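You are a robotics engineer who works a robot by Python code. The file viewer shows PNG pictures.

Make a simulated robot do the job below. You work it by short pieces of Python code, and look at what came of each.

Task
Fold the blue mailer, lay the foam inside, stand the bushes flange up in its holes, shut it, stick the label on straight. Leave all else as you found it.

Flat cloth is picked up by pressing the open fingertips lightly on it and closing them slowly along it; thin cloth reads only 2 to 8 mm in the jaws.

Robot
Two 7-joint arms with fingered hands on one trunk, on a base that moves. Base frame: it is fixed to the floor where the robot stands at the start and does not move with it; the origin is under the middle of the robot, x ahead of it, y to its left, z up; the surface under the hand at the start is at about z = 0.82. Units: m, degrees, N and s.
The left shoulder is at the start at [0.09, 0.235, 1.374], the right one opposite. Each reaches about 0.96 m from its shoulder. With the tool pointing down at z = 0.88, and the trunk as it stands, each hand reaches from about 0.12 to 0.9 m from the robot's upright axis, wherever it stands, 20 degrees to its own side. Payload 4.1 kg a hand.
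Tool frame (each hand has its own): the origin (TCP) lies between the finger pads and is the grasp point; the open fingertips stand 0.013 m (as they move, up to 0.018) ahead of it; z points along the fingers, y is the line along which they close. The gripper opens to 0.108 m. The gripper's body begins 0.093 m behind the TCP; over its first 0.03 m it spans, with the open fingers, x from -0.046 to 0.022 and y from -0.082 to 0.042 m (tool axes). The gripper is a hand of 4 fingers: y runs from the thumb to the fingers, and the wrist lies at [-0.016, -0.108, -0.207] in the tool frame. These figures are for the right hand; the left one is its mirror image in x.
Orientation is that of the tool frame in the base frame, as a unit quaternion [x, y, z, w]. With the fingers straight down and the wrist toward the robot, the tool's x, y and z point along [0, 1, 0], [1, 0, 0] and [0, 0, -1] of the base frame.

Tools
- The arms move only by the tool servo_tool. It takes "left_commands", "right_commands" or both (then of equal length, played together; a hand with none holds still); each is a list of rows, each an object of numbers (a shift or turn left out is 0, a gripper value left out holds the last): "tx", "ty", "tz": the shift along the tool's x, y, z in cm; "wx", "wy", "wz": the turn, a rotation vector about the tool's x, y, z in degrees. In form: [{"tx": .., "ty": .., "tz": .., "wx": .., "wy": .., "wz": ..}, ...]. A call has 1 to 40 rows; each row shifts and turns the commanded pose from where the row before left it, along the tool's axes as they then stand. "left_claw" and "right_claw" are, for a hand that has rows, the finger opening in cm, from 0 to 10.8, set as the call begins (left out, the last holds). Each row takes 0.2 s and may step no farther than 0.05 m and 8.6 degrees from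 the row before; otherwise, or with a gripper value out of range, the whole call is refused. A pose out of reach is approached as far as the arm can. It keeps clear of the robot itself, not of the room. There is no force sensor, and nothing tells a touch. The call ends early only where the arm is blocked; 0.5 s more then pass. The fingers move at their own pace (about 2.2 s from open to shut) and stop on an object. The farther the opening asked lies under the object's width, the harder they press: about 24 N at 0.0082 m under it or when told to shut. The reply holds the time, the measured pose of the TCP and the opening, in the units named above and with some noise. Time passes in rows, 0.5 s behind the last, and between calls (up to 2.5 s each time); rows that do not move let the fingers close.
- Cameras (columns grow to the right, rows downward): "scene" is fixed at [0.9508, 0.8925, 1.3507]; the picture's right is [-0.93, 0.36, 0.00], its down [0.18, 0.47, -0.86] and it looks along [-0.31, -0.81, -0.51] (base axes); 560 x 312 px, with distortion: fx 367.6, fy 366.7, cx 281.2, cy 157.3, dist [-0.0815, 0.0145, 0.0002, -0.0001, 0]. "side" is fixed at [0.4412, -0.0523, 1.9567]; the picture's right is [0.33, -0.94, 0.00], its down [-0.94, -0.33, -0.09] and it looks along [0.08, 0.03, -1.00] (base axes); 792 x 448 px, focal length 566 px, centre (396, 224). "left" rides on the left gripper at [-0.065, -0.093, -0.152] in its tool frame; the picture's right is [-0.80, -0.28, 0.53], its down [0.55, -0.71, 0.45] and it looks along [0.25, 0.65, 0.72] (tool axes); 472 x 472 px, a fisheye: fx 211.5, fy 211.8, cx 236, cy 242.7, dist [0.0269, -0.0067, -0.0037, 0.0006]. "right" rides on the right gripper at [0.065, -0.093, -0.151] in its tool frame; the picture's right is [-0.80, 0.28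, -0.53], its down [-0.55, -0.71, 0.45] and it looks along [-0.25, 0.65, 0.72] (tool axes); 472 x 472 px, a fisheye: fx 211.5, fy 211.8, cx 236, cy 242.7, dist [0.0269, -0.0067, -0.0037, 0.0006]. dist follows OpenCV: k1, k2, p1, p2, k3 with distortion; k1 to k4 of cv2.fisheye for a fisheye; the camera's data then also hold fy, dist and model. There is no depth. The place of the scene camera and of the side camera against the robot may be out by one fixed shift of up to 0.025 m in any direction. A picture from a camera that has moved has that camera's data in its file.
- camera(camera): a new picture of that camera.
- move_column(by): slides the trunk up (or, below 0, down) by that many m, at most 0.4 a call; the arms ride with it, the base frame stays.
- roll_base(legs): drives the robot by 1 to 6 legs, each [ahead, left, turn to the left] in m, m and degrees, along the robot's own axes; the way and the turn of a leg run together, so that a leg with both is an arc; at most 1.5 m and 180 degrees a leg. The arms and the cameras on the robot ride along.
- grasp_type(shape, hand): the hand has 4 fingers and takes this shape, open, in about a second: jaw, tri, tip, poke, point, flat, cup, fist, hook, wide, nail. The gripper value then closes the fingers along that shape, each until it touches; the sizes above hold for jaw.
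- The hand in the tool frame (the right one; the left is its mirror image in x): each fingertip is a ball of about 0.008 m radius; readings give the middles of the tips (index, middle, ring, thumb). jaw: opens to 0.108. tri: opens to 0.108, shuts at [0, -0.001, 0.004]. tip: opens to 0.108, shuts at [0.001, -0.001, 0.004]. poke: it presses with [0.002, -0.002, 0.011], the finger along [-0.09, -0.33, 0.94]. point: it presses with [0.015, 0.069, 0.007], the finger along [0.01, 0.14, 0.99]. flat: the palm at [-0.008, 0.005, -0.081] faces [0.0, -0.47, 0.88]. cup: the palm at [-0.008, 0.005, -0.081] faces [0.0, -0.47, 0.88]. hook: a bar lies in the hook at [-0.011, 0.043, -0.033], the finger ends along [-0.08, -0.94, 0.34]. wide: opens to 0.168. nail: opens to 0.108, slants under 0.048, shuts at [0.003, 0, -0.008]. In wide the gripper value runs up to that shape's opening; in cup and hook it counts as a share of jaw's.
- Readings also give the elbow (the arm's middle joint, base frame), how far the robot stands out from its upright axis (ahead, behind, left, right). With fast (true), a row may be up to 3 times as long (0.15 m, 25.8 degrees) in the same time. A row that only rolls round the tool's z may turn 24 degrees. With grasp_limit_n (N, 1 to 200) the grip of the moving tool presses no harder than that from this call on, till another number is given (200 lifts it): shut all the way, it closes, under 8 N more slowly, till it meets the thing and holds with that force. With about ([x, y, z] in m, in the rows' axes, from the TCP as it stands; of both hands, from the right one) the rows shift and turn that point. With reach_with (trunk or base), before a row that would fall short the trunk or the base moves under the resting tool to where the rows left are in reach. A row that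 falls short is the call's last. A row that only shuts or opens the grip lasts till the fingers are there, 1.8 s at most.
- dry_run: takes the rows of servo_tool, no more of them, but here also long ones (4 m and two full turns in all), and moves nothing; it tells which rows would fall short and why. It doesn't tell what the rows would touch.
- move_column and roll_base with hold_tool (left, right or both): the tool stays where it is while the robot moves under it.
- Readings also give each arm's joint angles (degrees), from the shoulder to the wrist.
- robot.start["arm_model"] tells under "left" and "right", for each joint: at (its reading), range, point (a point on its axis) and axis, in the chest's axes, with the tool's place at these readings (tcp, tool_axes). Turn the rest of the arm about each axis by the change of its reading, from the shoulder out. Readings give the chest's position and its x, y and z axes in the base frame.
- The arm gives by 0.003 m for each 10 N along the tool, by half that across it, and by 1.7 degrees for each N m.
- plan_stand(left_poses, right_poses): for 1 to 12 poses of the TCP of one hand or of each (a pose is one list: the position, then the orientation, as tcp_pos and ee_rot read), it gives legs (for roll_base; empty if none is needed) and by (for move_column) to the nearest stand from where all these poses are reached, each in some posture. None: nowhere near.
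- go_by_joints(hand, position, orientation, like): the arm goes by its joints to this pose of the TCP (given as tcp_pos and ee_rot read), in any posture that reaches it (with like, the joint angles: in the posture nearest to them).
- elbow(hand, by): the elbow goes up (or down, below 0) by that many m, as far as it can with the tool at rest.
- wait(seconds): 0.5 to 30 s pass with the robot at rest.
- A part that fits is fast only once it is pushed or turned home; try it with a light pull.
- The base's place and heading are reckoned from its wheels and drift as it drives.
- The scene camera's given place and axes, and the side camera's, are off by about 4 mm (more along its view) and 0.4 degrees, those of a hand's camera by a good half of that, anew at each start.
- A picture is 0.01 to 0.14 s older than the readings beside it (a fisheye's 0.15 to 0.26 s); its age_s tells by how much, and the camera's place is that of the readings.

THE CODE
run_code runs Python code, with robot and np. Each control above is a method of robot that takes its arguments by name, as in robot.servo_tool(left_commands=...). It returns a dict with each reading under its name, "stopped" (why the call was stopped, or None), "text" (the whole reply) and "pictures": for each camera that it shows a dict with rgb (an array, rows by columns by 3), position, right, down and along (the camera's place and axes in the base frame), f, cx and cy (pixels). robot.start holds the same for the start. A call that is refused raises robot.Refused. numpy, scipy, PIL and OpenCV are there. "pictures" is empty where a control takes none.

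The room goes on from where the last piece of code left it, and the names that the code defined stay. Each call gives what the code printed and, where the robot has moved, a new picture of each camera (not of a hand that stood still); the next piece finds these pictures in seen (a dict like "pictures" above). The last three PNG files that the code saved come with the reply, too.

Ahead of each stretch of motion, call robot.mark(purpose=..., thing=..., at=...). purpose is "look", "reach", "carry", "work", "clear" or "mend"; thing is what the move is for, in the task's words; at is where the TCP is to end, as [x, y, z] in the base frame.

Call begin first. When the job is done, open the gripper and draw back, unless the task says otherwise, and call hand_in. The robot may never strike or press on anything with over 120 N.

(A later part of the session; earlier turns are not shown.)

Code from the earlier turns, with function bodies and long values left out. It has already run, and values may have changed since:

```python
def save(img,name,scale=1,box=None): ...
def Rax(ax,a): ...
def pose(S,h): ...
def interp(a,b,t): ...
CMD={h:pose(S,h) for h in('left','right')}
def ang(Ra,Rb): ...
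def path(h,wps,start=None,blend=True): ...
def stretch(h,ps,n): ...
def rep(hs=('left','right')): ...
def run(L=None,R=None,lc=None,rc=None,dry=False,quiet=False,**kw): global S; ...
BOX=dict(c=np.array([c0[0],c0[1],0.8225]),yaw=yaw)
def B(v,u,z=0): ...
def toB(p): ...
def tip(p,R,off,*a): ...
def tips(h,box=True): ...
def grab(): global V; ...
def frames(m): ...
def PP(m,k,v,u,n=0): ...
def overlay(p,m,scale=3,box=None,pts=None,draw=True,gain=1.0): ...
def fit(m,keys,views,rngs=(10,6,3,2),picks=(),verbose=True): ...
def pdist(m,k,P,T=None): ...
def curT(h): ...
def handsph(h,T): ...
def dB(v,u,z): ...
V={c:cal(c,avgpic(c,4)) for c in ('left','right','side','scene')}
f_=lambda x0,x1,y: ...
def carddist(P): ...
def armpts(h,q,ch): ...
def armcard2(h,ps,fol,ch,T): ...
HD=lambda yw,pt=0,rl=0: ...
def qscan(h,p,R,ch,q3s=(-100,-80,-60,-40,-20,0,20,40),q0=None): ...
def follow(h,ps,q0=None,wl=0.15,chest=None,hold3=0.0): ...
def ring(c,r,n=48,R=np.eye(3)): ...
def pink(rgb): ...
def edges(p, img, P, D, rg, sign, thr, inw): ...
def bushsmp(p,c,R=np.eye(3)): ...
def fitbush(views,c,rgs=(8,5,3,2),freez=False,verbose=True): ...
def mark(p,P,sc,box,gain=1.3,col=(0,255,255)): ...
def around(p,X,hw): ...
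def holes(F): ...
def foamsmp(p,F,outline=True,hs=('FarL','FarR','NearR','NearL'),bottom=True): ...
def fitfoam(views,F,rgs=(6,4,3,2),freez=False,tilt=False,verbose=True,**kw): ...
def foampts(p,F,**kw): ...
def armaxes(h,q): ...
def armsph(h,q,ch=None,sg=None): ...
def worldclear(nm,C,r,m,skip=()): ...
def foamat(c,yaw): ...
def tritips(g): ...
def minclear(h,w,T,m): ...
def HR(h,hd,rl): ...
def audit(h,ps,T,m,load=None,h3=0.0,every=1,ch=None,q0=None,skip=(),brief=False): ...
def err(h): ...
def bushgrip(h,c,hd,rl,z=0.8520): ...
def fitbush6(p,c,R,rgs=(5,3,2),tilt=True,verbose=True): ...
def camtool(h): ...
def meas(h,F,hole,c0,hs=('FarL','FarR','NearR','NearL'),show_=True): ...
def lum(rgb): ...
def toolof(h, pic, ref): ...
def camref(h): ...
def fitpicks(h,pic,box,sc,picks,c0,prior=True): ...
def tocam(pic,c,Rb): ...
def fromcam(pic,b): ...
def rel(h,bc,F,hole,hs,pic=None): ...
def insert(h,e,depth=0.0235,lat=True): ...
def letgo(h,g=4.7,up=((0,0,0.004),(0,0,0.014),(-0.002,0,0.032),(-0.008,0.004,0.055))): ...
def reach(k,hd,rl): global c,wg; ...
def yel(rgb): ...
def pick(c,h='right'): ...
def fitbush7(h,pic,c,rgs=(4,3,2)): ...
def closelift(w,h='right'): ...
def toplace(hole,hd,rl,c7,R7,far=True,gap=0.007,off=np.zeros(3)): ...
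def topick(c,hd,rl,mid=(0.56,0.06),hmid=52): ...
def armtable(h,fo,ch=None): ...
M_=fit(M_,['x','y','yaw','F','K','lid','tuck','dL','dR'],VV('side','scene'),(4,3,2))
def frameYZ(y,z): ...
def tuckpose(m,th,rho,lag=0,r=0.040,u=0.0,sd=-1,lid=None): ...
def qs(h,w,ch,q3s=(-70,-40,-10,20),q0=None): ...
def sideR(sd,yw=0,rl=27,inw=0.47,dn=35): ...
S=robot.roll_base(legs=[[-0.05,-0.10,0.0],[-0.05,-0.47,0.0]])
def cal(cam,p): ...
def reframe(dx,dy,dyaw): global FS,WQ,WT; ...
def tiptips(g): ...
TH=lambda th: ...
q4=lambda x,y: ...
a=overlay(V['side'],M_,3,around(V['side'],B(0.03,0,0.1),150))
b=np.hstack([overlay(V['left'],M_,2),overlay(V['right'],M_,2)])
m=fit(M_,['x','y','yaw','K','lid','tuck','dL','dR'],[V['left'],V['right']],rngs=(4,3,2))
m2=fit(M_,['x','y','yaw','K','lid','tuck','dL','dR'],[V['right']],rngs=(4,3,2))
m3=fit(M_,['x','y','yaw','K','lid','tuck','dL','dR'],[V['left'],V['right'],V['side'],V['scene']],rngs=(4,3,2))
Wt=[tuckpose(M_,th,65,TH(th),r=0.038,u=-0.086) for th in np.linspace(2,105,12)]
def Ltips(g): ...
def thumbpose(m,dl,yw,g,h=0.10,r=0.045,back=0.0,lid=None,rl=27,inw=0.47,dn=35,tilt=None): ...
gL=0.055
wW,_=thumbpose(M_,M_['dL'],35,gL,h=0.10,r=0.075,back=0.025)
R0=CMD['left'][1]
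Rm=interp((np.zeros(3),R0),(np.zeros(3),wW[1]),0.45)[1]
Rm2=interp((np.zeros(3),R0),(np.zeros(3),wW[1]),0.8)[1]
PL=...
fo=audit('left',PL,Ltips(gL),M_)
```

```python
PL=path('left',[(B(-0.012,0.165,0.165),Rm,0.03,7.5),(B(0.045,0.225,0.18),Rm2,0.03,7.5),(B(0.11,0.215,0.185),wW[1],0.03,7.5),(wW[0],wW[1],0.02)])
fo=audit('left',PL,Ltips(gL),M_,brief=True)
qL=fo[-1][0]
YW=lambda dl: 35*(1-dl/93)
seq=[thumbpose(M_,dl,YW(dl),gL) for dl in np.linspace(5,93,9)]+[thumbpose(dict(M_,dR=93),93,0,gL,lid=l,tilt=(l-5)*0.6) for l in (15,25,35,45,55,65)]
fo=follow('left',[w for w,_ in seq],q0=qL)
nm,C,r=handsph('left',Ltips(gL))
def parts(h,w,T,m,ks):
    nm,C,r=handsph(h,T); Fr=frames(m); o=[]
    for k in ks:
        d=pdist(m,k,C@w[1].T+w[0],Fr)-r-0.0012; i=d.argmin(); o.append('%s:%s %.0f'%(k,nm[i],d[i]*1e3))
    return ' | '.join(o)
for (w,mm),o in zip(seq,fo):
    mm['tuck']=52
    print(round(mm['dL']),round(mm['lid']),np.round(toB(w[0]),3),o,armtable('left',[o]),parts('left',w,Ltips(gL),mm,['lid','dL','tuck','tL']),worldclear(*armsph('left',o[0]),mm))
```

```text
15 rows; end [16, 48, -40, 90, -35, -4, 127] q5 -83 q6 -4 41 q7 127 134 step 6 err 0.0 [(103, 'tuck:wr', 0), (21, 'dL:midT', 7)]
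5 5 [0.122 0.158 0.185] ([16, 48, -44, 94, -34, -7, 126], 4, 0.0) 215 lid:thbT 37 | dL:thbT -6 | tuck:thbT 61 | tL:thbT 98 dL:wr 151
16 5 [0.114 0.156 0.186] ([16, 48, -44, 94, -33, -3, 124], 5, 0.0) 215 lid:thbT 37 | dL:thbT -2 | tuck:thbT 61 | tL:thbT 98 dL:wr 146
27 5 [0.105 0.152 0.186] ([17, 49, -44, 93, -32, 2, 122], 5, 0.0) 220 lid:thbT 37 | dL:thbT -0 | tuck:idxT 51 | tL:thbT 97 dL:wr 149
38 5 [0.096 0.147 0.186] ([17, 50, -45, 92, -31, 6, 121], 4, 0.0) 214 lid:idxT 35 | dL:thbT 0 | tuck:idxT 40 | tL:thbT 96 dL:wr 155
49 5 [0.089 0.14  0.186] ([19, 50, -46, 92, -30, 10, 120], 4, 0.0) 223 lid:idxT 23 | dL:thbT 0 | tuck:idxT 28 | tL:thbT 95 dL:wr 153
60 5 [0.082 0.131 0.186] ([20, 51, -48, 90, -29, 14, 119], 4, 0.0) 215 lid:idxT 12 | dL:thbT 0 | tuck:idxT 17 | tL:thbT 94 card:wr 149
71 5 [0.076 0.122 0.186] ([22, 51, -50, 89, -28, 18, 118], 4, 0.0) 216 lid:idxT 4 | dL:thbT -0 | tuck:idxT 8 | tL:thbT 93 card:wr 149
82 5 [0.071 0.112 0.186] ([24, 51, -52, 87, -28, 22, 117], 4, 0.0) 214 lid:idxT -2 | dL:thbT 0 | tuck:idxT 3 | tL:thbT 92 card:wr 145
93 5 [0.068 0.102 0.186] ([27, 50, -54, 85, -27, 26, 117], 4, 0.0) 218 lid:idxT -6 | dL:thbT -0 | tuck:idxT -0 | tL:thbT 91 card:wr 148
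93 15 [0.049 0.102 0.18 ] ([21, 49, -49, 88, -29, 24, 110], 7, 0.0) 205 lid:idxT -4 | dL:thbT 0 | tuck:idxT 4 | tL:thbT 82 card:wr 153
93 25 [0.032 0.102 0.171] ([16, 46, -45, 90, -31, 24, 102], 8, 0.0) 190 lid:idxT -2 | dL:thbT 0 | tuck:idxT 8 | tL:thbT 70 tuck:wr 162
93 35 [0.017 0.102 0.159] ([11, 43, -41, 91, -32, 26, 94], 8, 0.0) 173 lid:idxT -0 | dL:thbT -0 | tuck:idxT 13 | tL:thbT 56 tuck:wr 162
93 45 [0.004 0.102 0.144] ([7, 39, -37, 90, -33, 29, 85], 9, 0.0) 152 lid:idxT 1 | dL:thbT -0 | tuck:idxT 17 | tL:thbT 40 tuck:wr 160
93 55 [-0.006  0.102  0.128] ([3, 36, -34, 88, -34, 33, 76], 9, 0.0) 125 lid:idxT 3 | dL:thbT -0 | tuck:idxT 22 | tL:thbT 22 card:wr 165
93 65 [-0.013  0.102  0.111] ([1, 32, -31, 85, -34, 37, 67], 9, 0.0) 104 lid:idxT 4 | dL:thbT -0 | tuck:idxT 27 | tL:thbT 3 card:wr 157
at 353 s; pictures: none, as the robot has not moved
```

```python
w0=tuckpose(M_,M_['tuck'],65,-20,r=0.038,u=-0.086)[0]
PR=[CMD['right']]*7+stretch('right',[w0],8)
fo=audit('right',PR,tiptips(0.04),M_,brief=True)
robot.mark(purpose='reach',thing='blue mailer (tuck flap of the lid)',at=np.round(w0[0],3).tolist())
run(L=PL,R=PR,lc=gL*100)
grab()
m=fit(M_,['lid','tuck','dL','dR'],[V['left'],V['right'],V['side'],V['scene']],rngs=(4,3,2))
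save(overlay(V['side'],m,3,around(V['side'],B(0.03,0,0.1),150)),'a.png')
save(np.hstack([overlay(V['left'],m,2),overlay(V['right'],m,2)]),'b.png')
save(overlay(V['scene'],m,5,around(V['scene'],B(0.03,0,0.15),80),draw=False),'c.png')
Rt,tt=frames(m)['tuck']; print([(np.round(Rt.T@(t-tt),4)) for t in tips('right',False)])
```

```text
15 rows; end [15, 7, 3, 85, -98, 52, 166] q5 -98 q6 52 55 q7 166 168 step 1 err 0.0 [(126, 'dR:wr', 14), (14, 'tuck:idxT', 11)]
left tcp [ 0.6425 -0.107   1.0086] err mm [0.5 1.2 0.1] deg 0.5 gap 0.0547 q [16, 48, -39, 88, -45, -1, 137] elbow [0.17 0.17 1.13]
right tcp [ 0.6011 -0.3896  1.0805] err mm [-1.4  2.1 -0.5] deg 0.2 gap 0.0407 q [14, 13, -5, 86, -93, 46, 167] elbow [ 0.17 -0.64  1.03]
{'lid': 5.2, 'tuck': -0.2, 'dL': 0.8, 'dR': 3.4} n [95, 156, 308, 276] med 0.75
[array([ 0.3433, -0.0835, -0.0246]), array([ 0.346 , -0.1369,  0.0096]), array([ 0.3334, -0.1529,  0.0091]), array([ 0.3217, -0.085 ,  0.0265])]
at 356 s; pictures: scene, right, left, side, a.png, b.png, c.png
```

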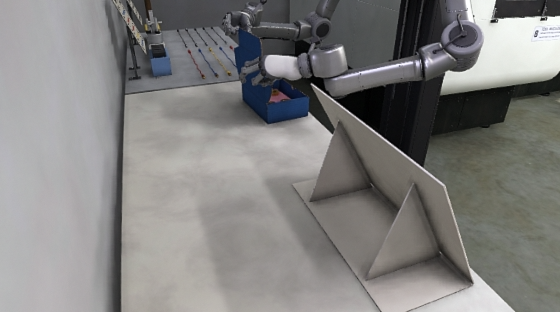

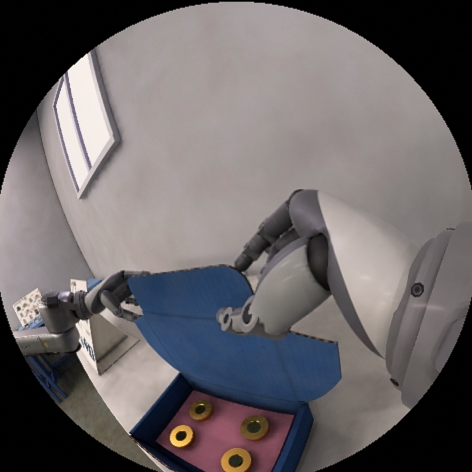

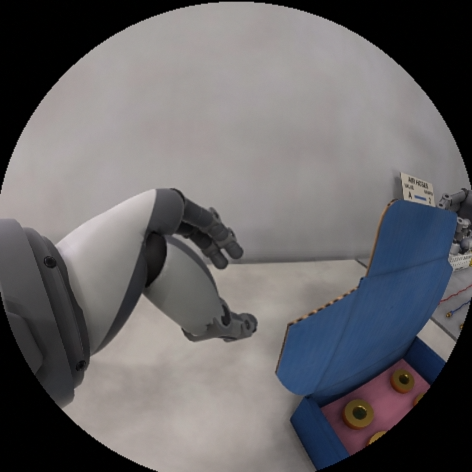

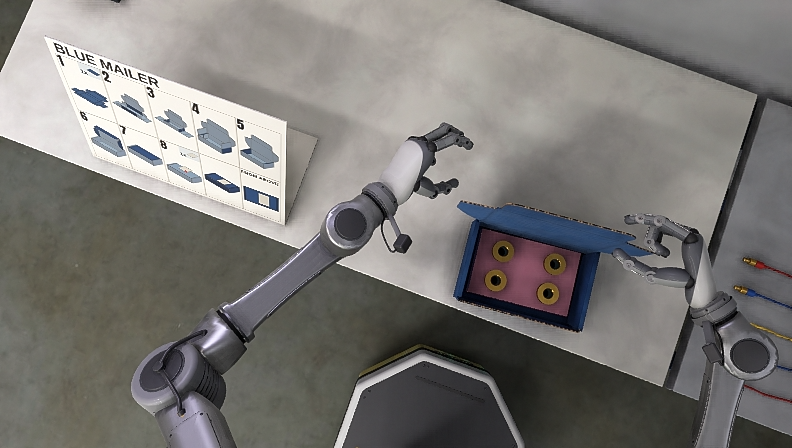

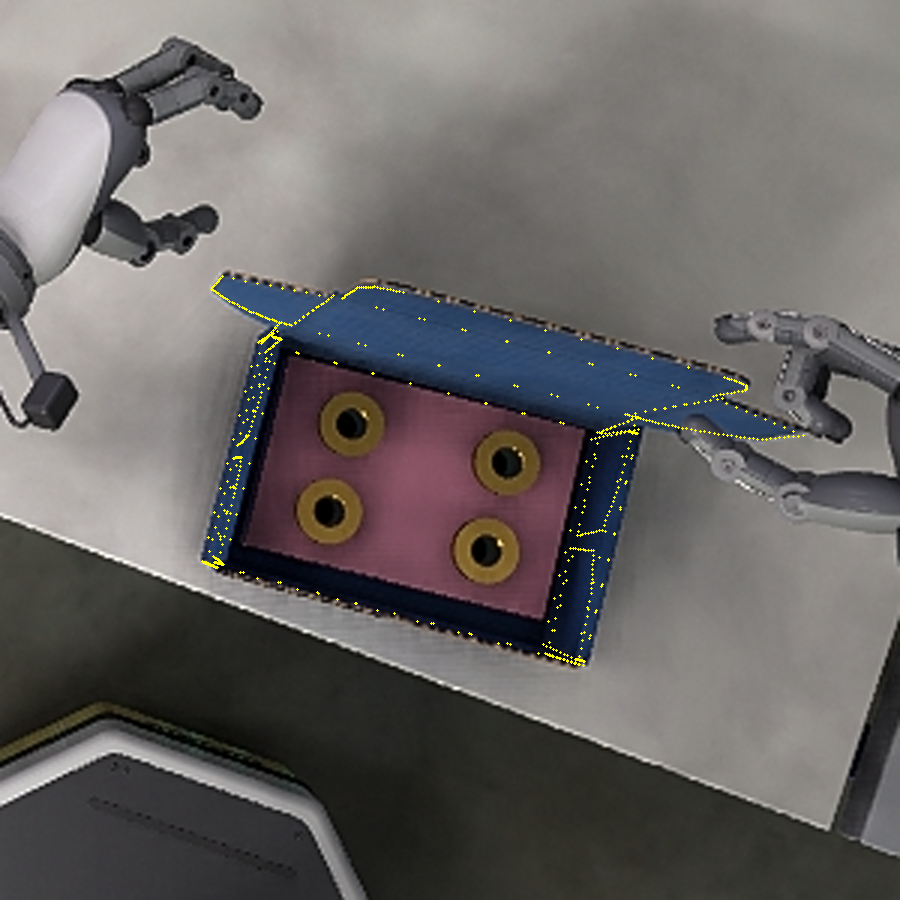

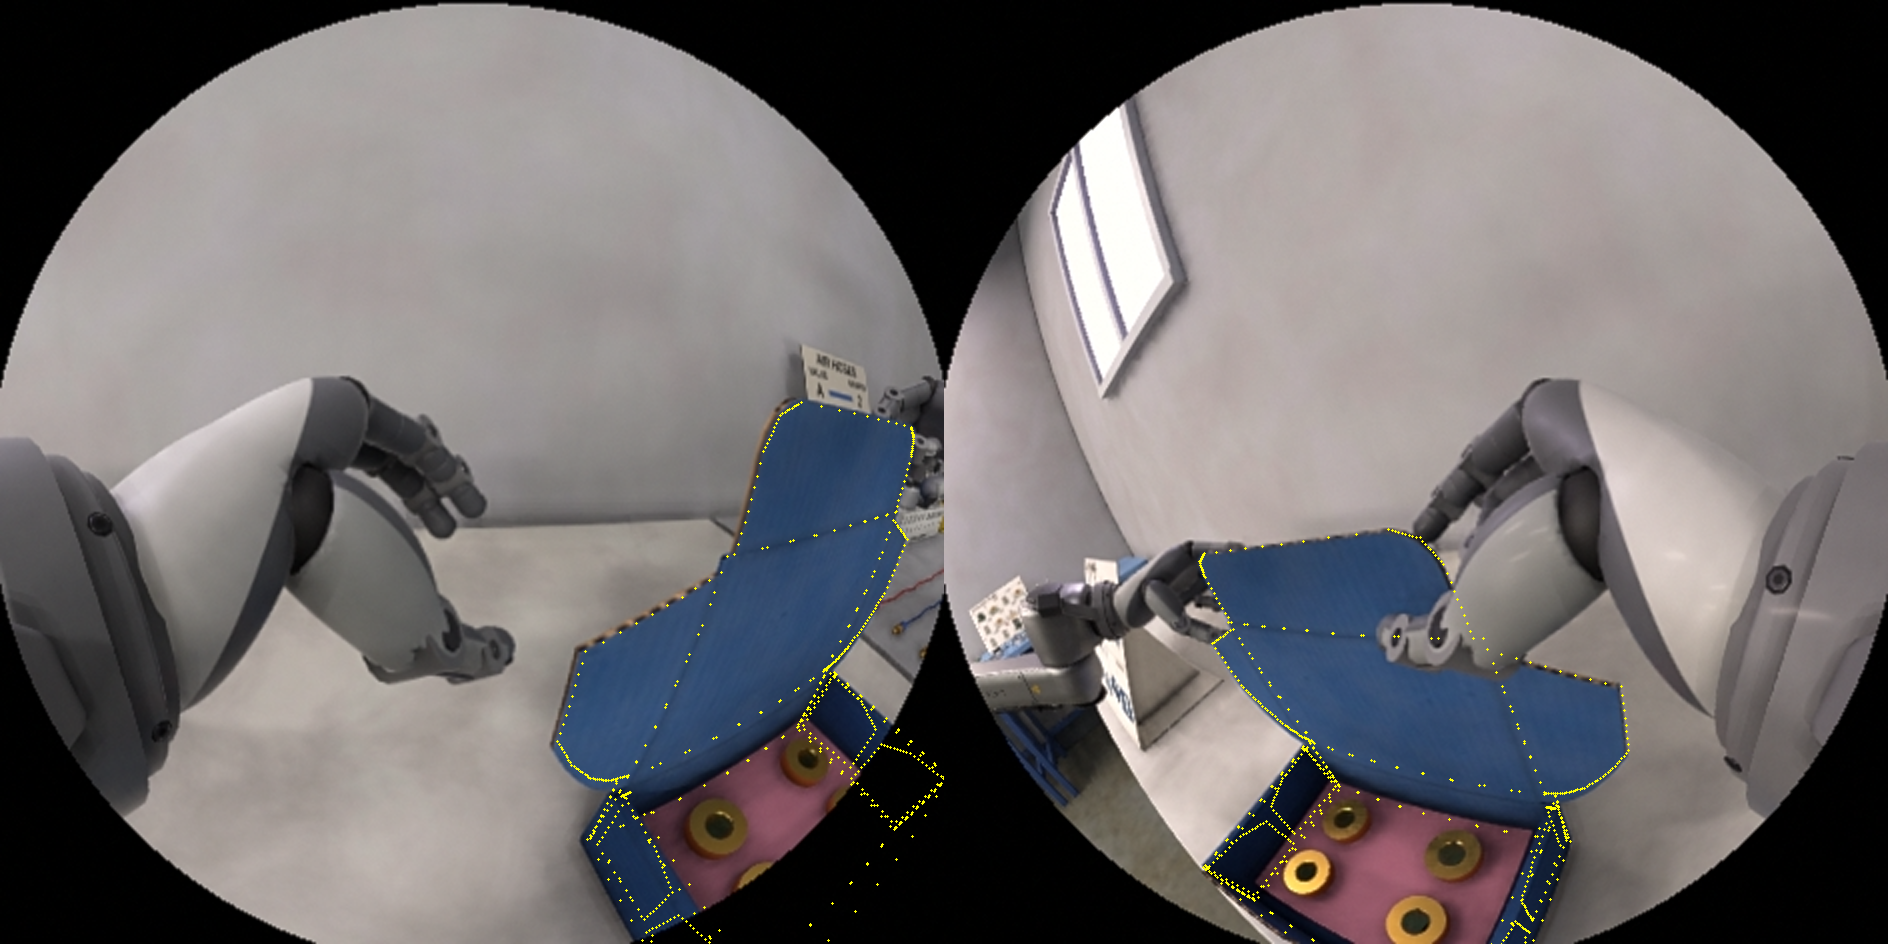

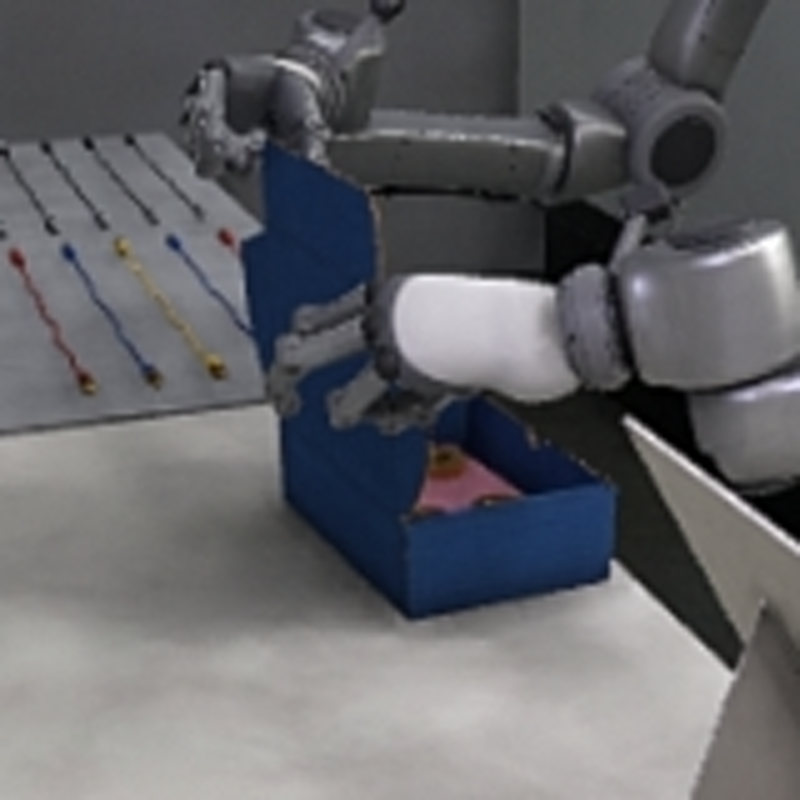

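```python
TH2=lambda th: -20+50*th/105
Wt=[tuckpose(M_,th,65,TH2(th),r=0.038,u=-0.086)[0] for th in np.linspace(M_['tuck'],106,15)]
fo=follow('right',Wt); print(fo[-1],armtable('right',fo))
robot.mark(purpose='work',thing='blue mailer (tuck flap of the lid)',at=np.round(Wt[7][0],3).tolist())
run(R=[CMD['right']],rc=0,grasp_limit_n=10)
print(S['right_fingertips'])
if S['right_finger_gap']<0.008:
    run(R=Wt[1:8])
    grab()
    m=fit(dict(M_,tuck=53),['lid','tuck','dL','dR'],[V['left'],V['right'],V['side'],V['scene']],rngs=(10,6,3,2))
    save(overlay(V['side'],m,3,around(V['side'],B(0.03,0,0.1),150)),'a.png')
    save(np.hstack([overlay(V['left'],m,2),overlay(V['right'],m,2)]),'b.png')
    Rt,tt=frames(m)['tuck']; print([(np.round(Rt.T@(t-tt),4)) for t in tips('right',False)])
```

```text
([12, 1, 0, 62, -49, 72, 75], 6, 0.0) 16
right tcp [ 0.6012 -0.3921  1.0815] err mm [-1.3 -0.4  0.5] deg 0.3 gap 0.0 q [14, 13, -5, 86, -93, 46, 168] elbow [ 0.17 -0.65  1.03]
[[0.0022, 0.0024, 0.0039], [-0.0094, -0.0041, -0.0618], [-0.027, -0.0061, -0.0692], [-0.0003, -0.0119, 0.0024]]
right tcp [ 0.5711 -0.3935  1.0705] err mm [-0.9  0.2  4.8] deg 0.3 gap 0.0 q [8, 7, -5, 82, -64, 47, 116] elbow [ 0.12 -0.61  1.01]
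{'lid': 8.3, 'tuck': 38.0, 'dL': 1.5, 'dR': 3.9} n [93, 95, 317, 276] med 0.75
[array([ 0.3329, -0.084 , -0.0073]), array([ 0.3512, -0.15  ,  0.0039]), array([ 0.3376, -0.1639,  0.0039]), array([ 0.3323, -0.0863,  0.0064])]
at 361 s; pictures: scene, right, side, a.png, b.png
```

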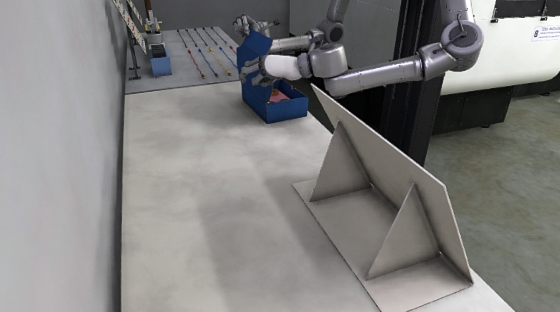

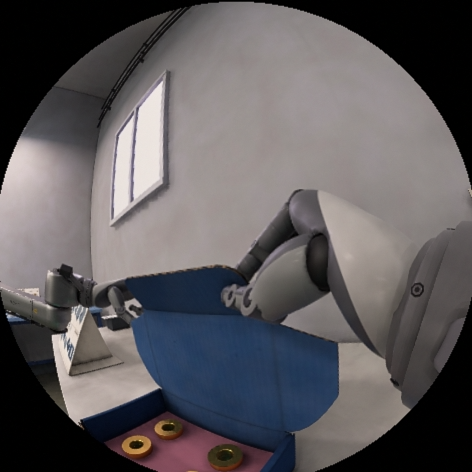

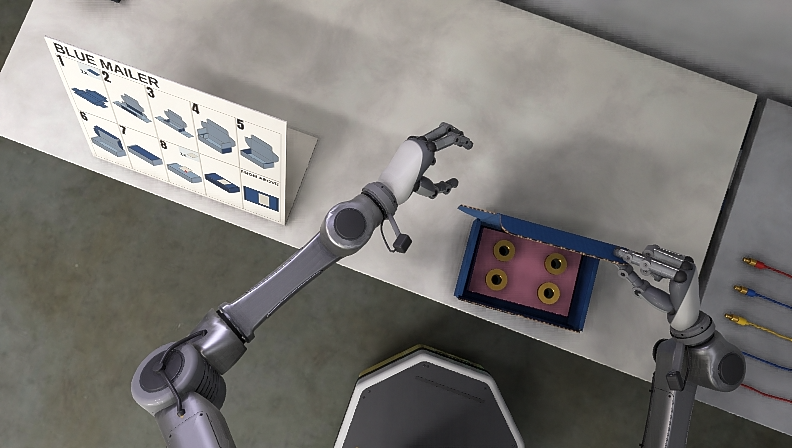

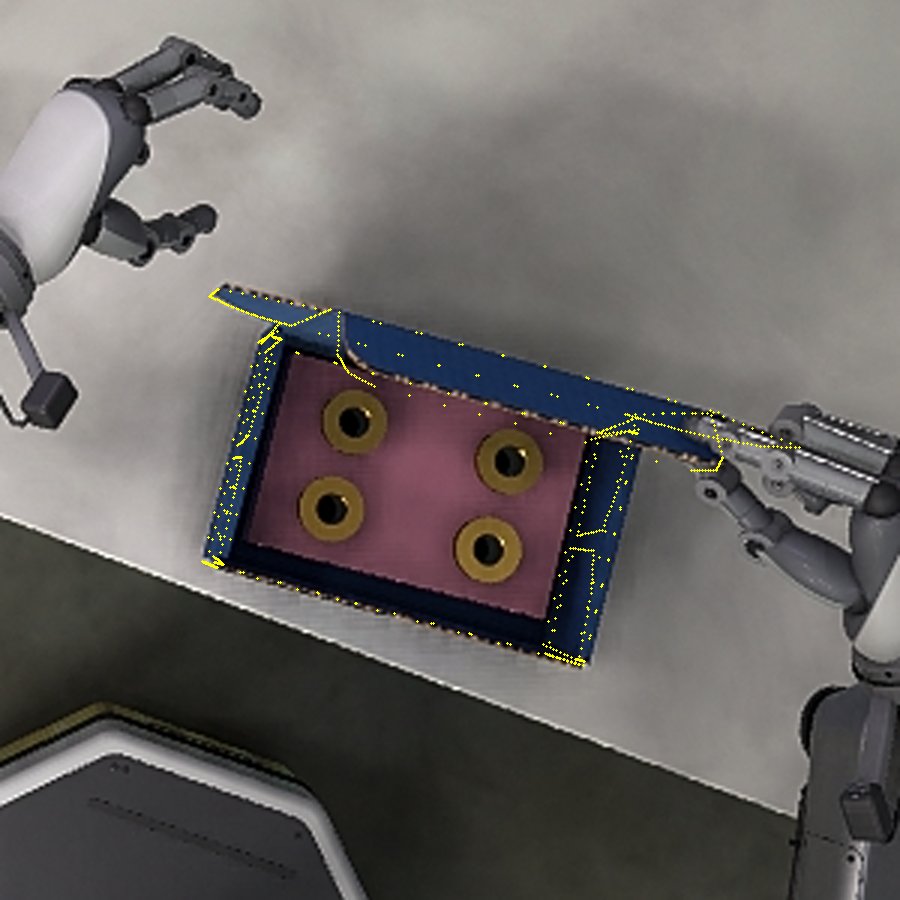

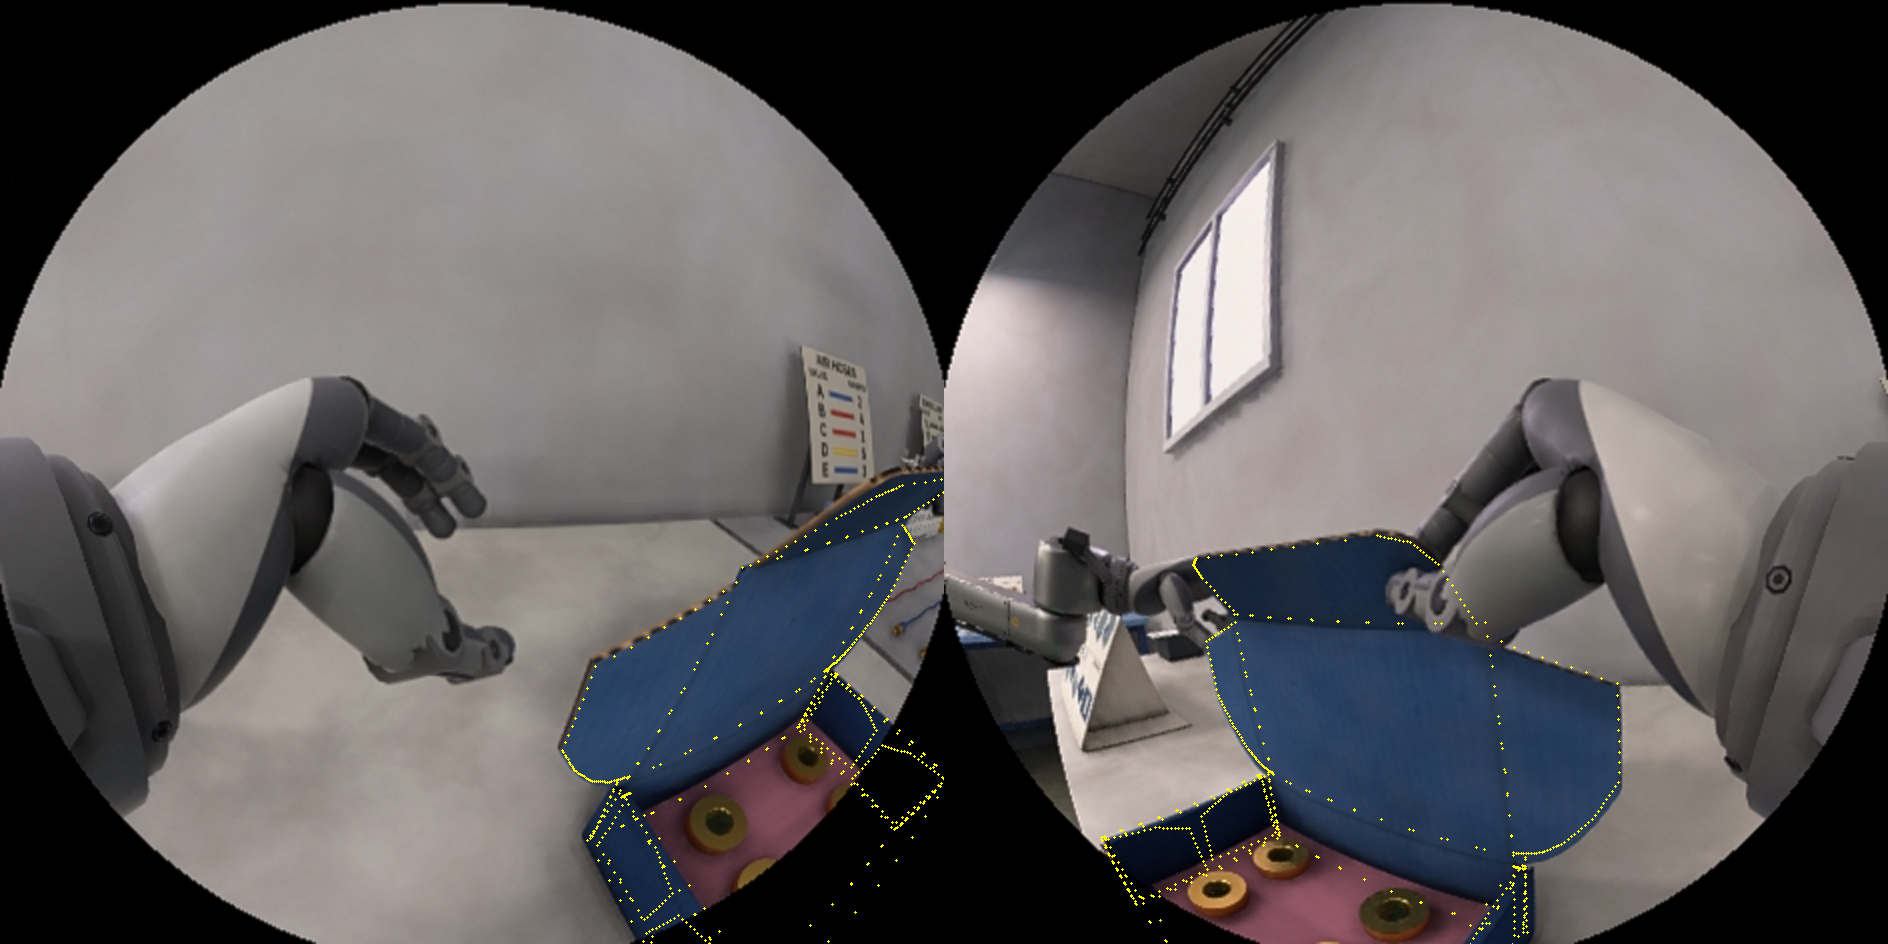

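```python
def lowest(h,q):
    nm,C,r=armsph(h,q); d=np.hypot(np.maximum(0.4105+0.021*C[:,1]-C[:,0],0),np.maximum(C[:,2]-0.821,0))-r; i=d.argmin(); return nm[i],np.round(C[i],3),round(d[i]*1e3)
for endlag,rho1 in ((30,65),(36,65),(36,55),(36,75),(42,65)):
    ths=np.linspace(53.75,112,9)[1:]
    W2=[tuckpose(M_,th,65+(rho1-65)*(th-53.75)/58.25,TH2(53.75)+(endlag-TH2(53.75))*(th-53.75)/58.25,r=0.038,u=-0.086)[0] for th in ths]
    fo=follow('right',W2); print(endlag,rho1,fo[-1],lowest('right',fo[-1][0]))
```

```text
30 65 ([15, 3, -3, 56, -43, 77, 66], 6, 0.0) ('wr', array([ 0.464, -0.549,  0.877]), 8)
36 65 ([13, 3, -3, 60, -45, 71, 72], 5, 0.0) ('wr', array([ 0.457, -0.551,  0.884]), 15)
36 55 ([8, -1, -2, 69, -48, 62, 69], 6, 0.0) ('wr', array([ 0.432, -0.525,  0.898]), 29)
36 75 ([20, 5, -6, 49, -42, 81, 74], 5, 0.0) ('wr', array([ 0.489, -0.552,  0.878]), 9)
42 65 ([12, 3, -4, 64, -48, 66, 79], 4, 0.0) ('wr', array([ 0.456, -0.546,  0.897]), 28)
at 361 s; pictures: none, as the robot has not moved
```

```python
ths=np.linspace(53.75,110,9)[1:]
W2m=[tuckpose(M_,th,65+(53-65)*(th-53.75)/56.25,TH2(53.75)+(32-TH2(53.75))*(th-53.75)/56.25,r=0.038,u=-0.086) for th in ths]
W2=[w for w,_ in W2m]
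fo=follow('right',W2); print(fo[-1],lowest('right',fo[-1][0]))
for (w,mm),o in list(zip(W2m,fo))[3::2]: print(parts('right',w,curT('right'),mm,['lid','dR','tuck','oR']),worldclear(*armsph('right',o[0]),mm))
robot.mark(purpose='work',thing='blue mailer (tuck flap of the lid)',at=np.round(W2[-1][0],3).tolist())
run(R=W2)
grab()
m=fit(dict(m,tuck=98,lid=6),['lid','tuck','dL','dR'],[V['left'],V['right'],V['side'],V['scene']],rngs=(10,6,3,2))
save(overlay(V['side'],m,3,around(V['side'],B(0.03,0,0.1),150)),'a.png')
save(np.hstack([overlay(V['left'],m,2),overlay(V['right'],m,2)]),'b.png')
Rt,tt=frames(m)['tuck']; print([(np.round(Rt.T@(t-tt),4)) for t in tips('right',False)],S['right_fingertips'])
```

```text
([7, -1, -2, 69, -48, 62, 66], 6, 0.0) ('wr', array([ 0.424, -0.527,  0.892]), 23)
lid:idxT 28 | dR:idxT 38 | tuck:idxT -3 | oR:thb 122 oR:wr 73
lid:idxT 27 | dR:idxT 36 | tuck:idxT -4 | oR:thb 108 oR:wr 59
lid:idxT 26 | dR:idxT 34 | tuck:idxT -4 | oR:cam 80 oR:wr 46
right tcp [ 0.5633 -0.3968  1.0391] err mm [-2.  -3.   9.3] deg 0.7 gap 0.0 q [6, 4, -11, 73, -37, 56, 61] elbow [ 0.11 -0.59  1.01]
{'lid': 2.8, 'tuck': 100.7, 'dL': 16.9, 'dR': 18.9} n [69, 45, 227, 261] med 1.0
[array([ 0.3393, -0.0825, -0.0138]), array([ 0.3714, -0.1474, -0.0114]), array([ 0.3624, -0.1639, -0.0062]), array([ 0.3439, -0.0893,  0.0004])] [[0.007, 0.0101, 0.0063], [-0.0087, -0.0028, -0.0633], [-0.0268, -0.0043, -0.0703], [0.0023, -0.0048, 0.0012]]
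at 363 s; pictures: scene, right, side, a.png, b.png
```

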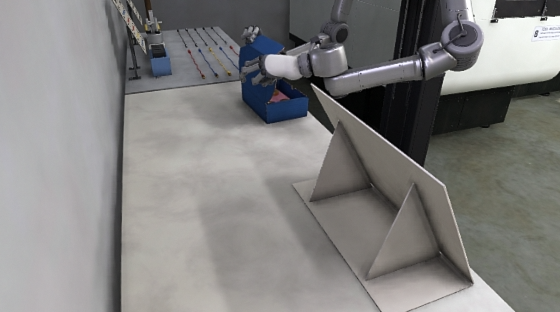

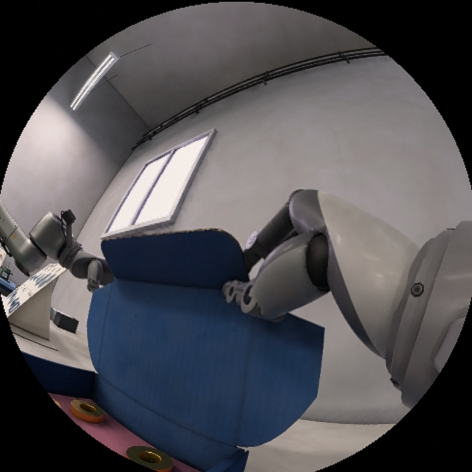

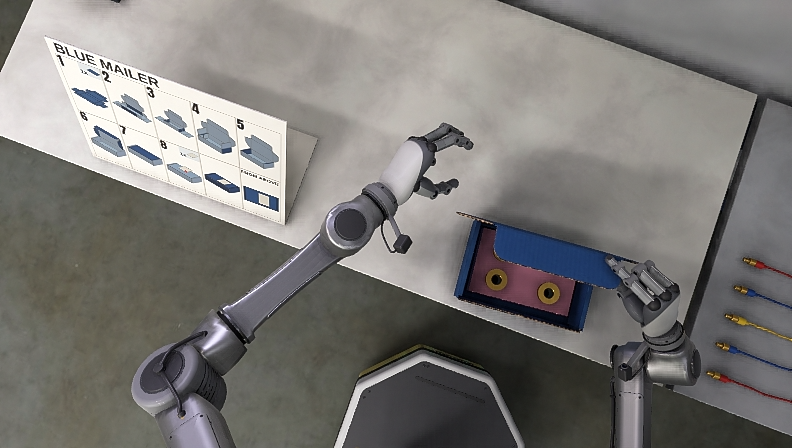

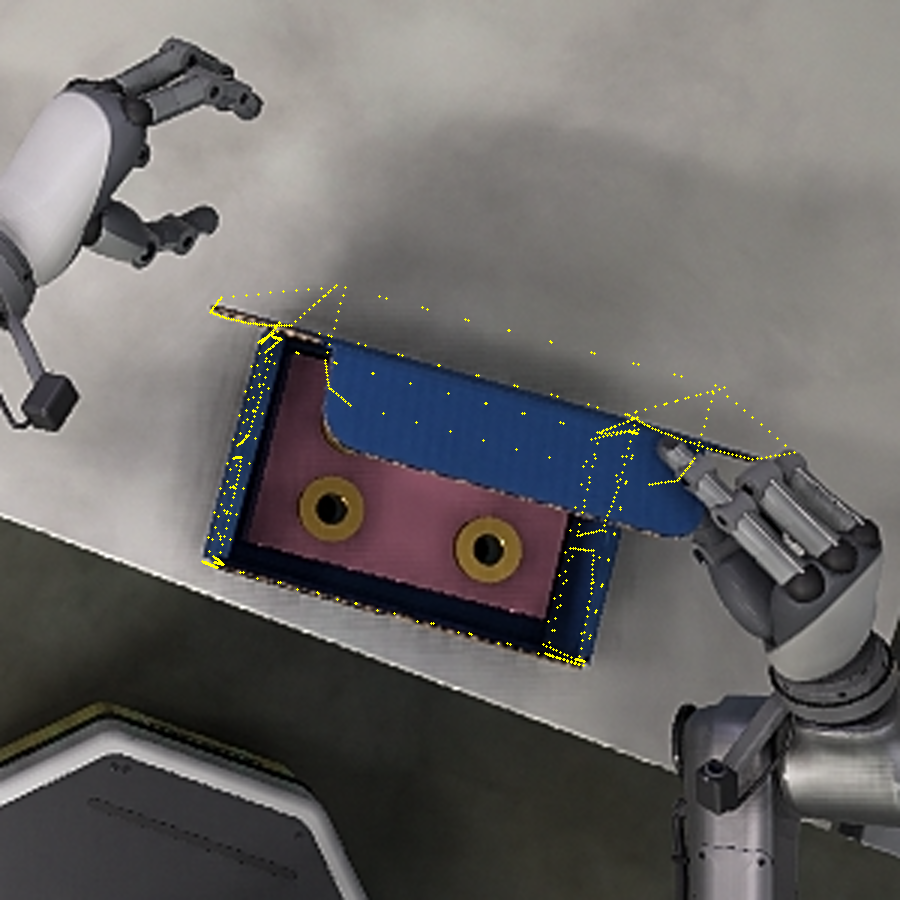

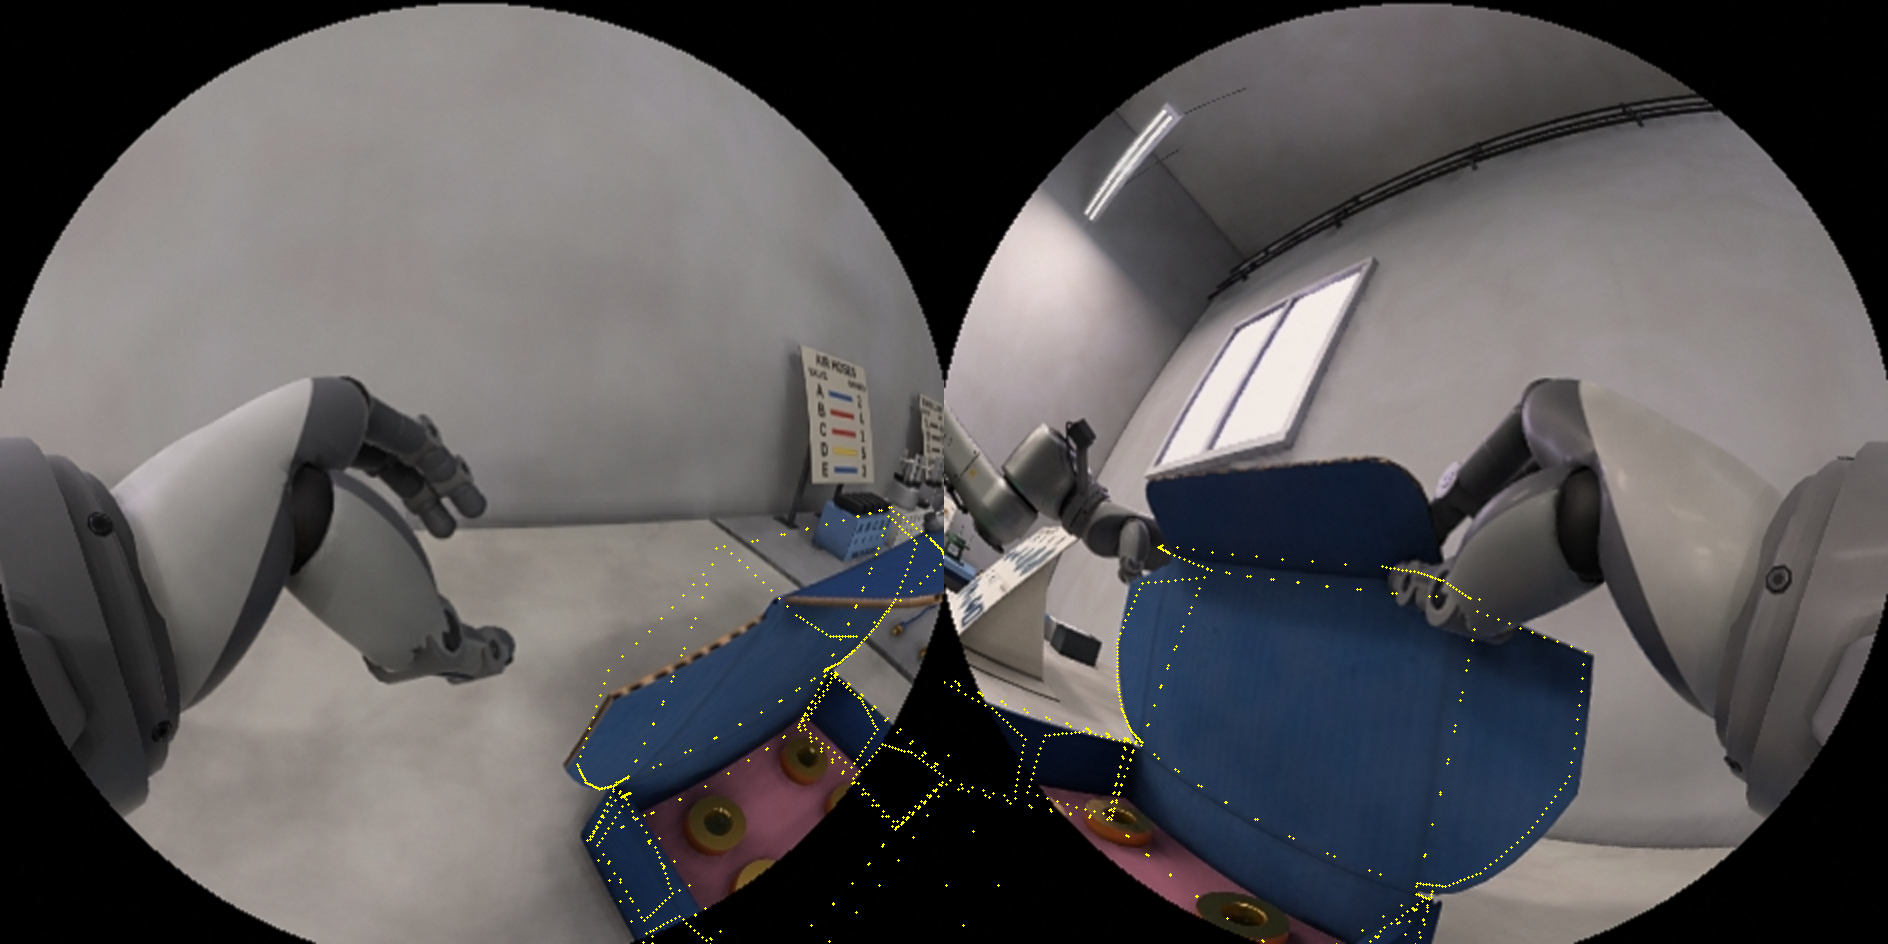

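```python
ALL=lambda:[V['left'],V['right'],V['side'],V['scene']]
m=fit(dict(M_,tuck=65,lid=16,dL=2,dR=4),['lid','tuck'],ALL(),rngs=(10,6,3,2))
m=fit(m,['K','lid','tuck','dL','dR'],ALL(),rngs=(4,3,2))
save(overlay(V['side'],m,3,around(V['side'],B(0.03,0,0.1),150)),'a.png')
save(np.hstack([overlay(V['left'],m,2),overlay(V['right'],m,2)]),'b.png')
save(overlay(V['scene'],m,5,around(V['scene'],B(0.03,0,0.15),80),draw=True),'c.png')
Rt,tt=frames(m)['tuck']; print([(np.round(Rt.T@(t-tt),4)) for t in tips('right',False)],S['right_fingertips'])
print(np.round(Rt.T@pose(S,'right')[1],2))
```

```text
{'lid': 16.1, 'tuck': 53.5} n [113, 97, 316, 270] med 0.75
{'K': 84.6, 'lid': 15.3, 'tuck': 54.1, 'dL': 0.1, 'dR': 2.8} n [115, 96, 323, 273] med 0.75
[array([ 0.3095, -0.0825, -0.0045]), array([ 0.3349, -0.1474,  0.0153]), array([ 0.3246, -0.1639,  0.0146]), array([ 0.3055, -0.0893,  0.0099])] [[0.007, 0.0101, 0.0063], [-0.0087, -0.0028, -0.0633], [-0.0268, -0.0043, -0.0703], [0.0023, -0.0048, 0.0012]]
[[ 0.78  0.23 -0.58]
 [ 0.6  -0.01  0.8 ]
 [ 0.18 -0.97 -0.14]]
at 363 s; pictures: a.png, b.png, c.png
```

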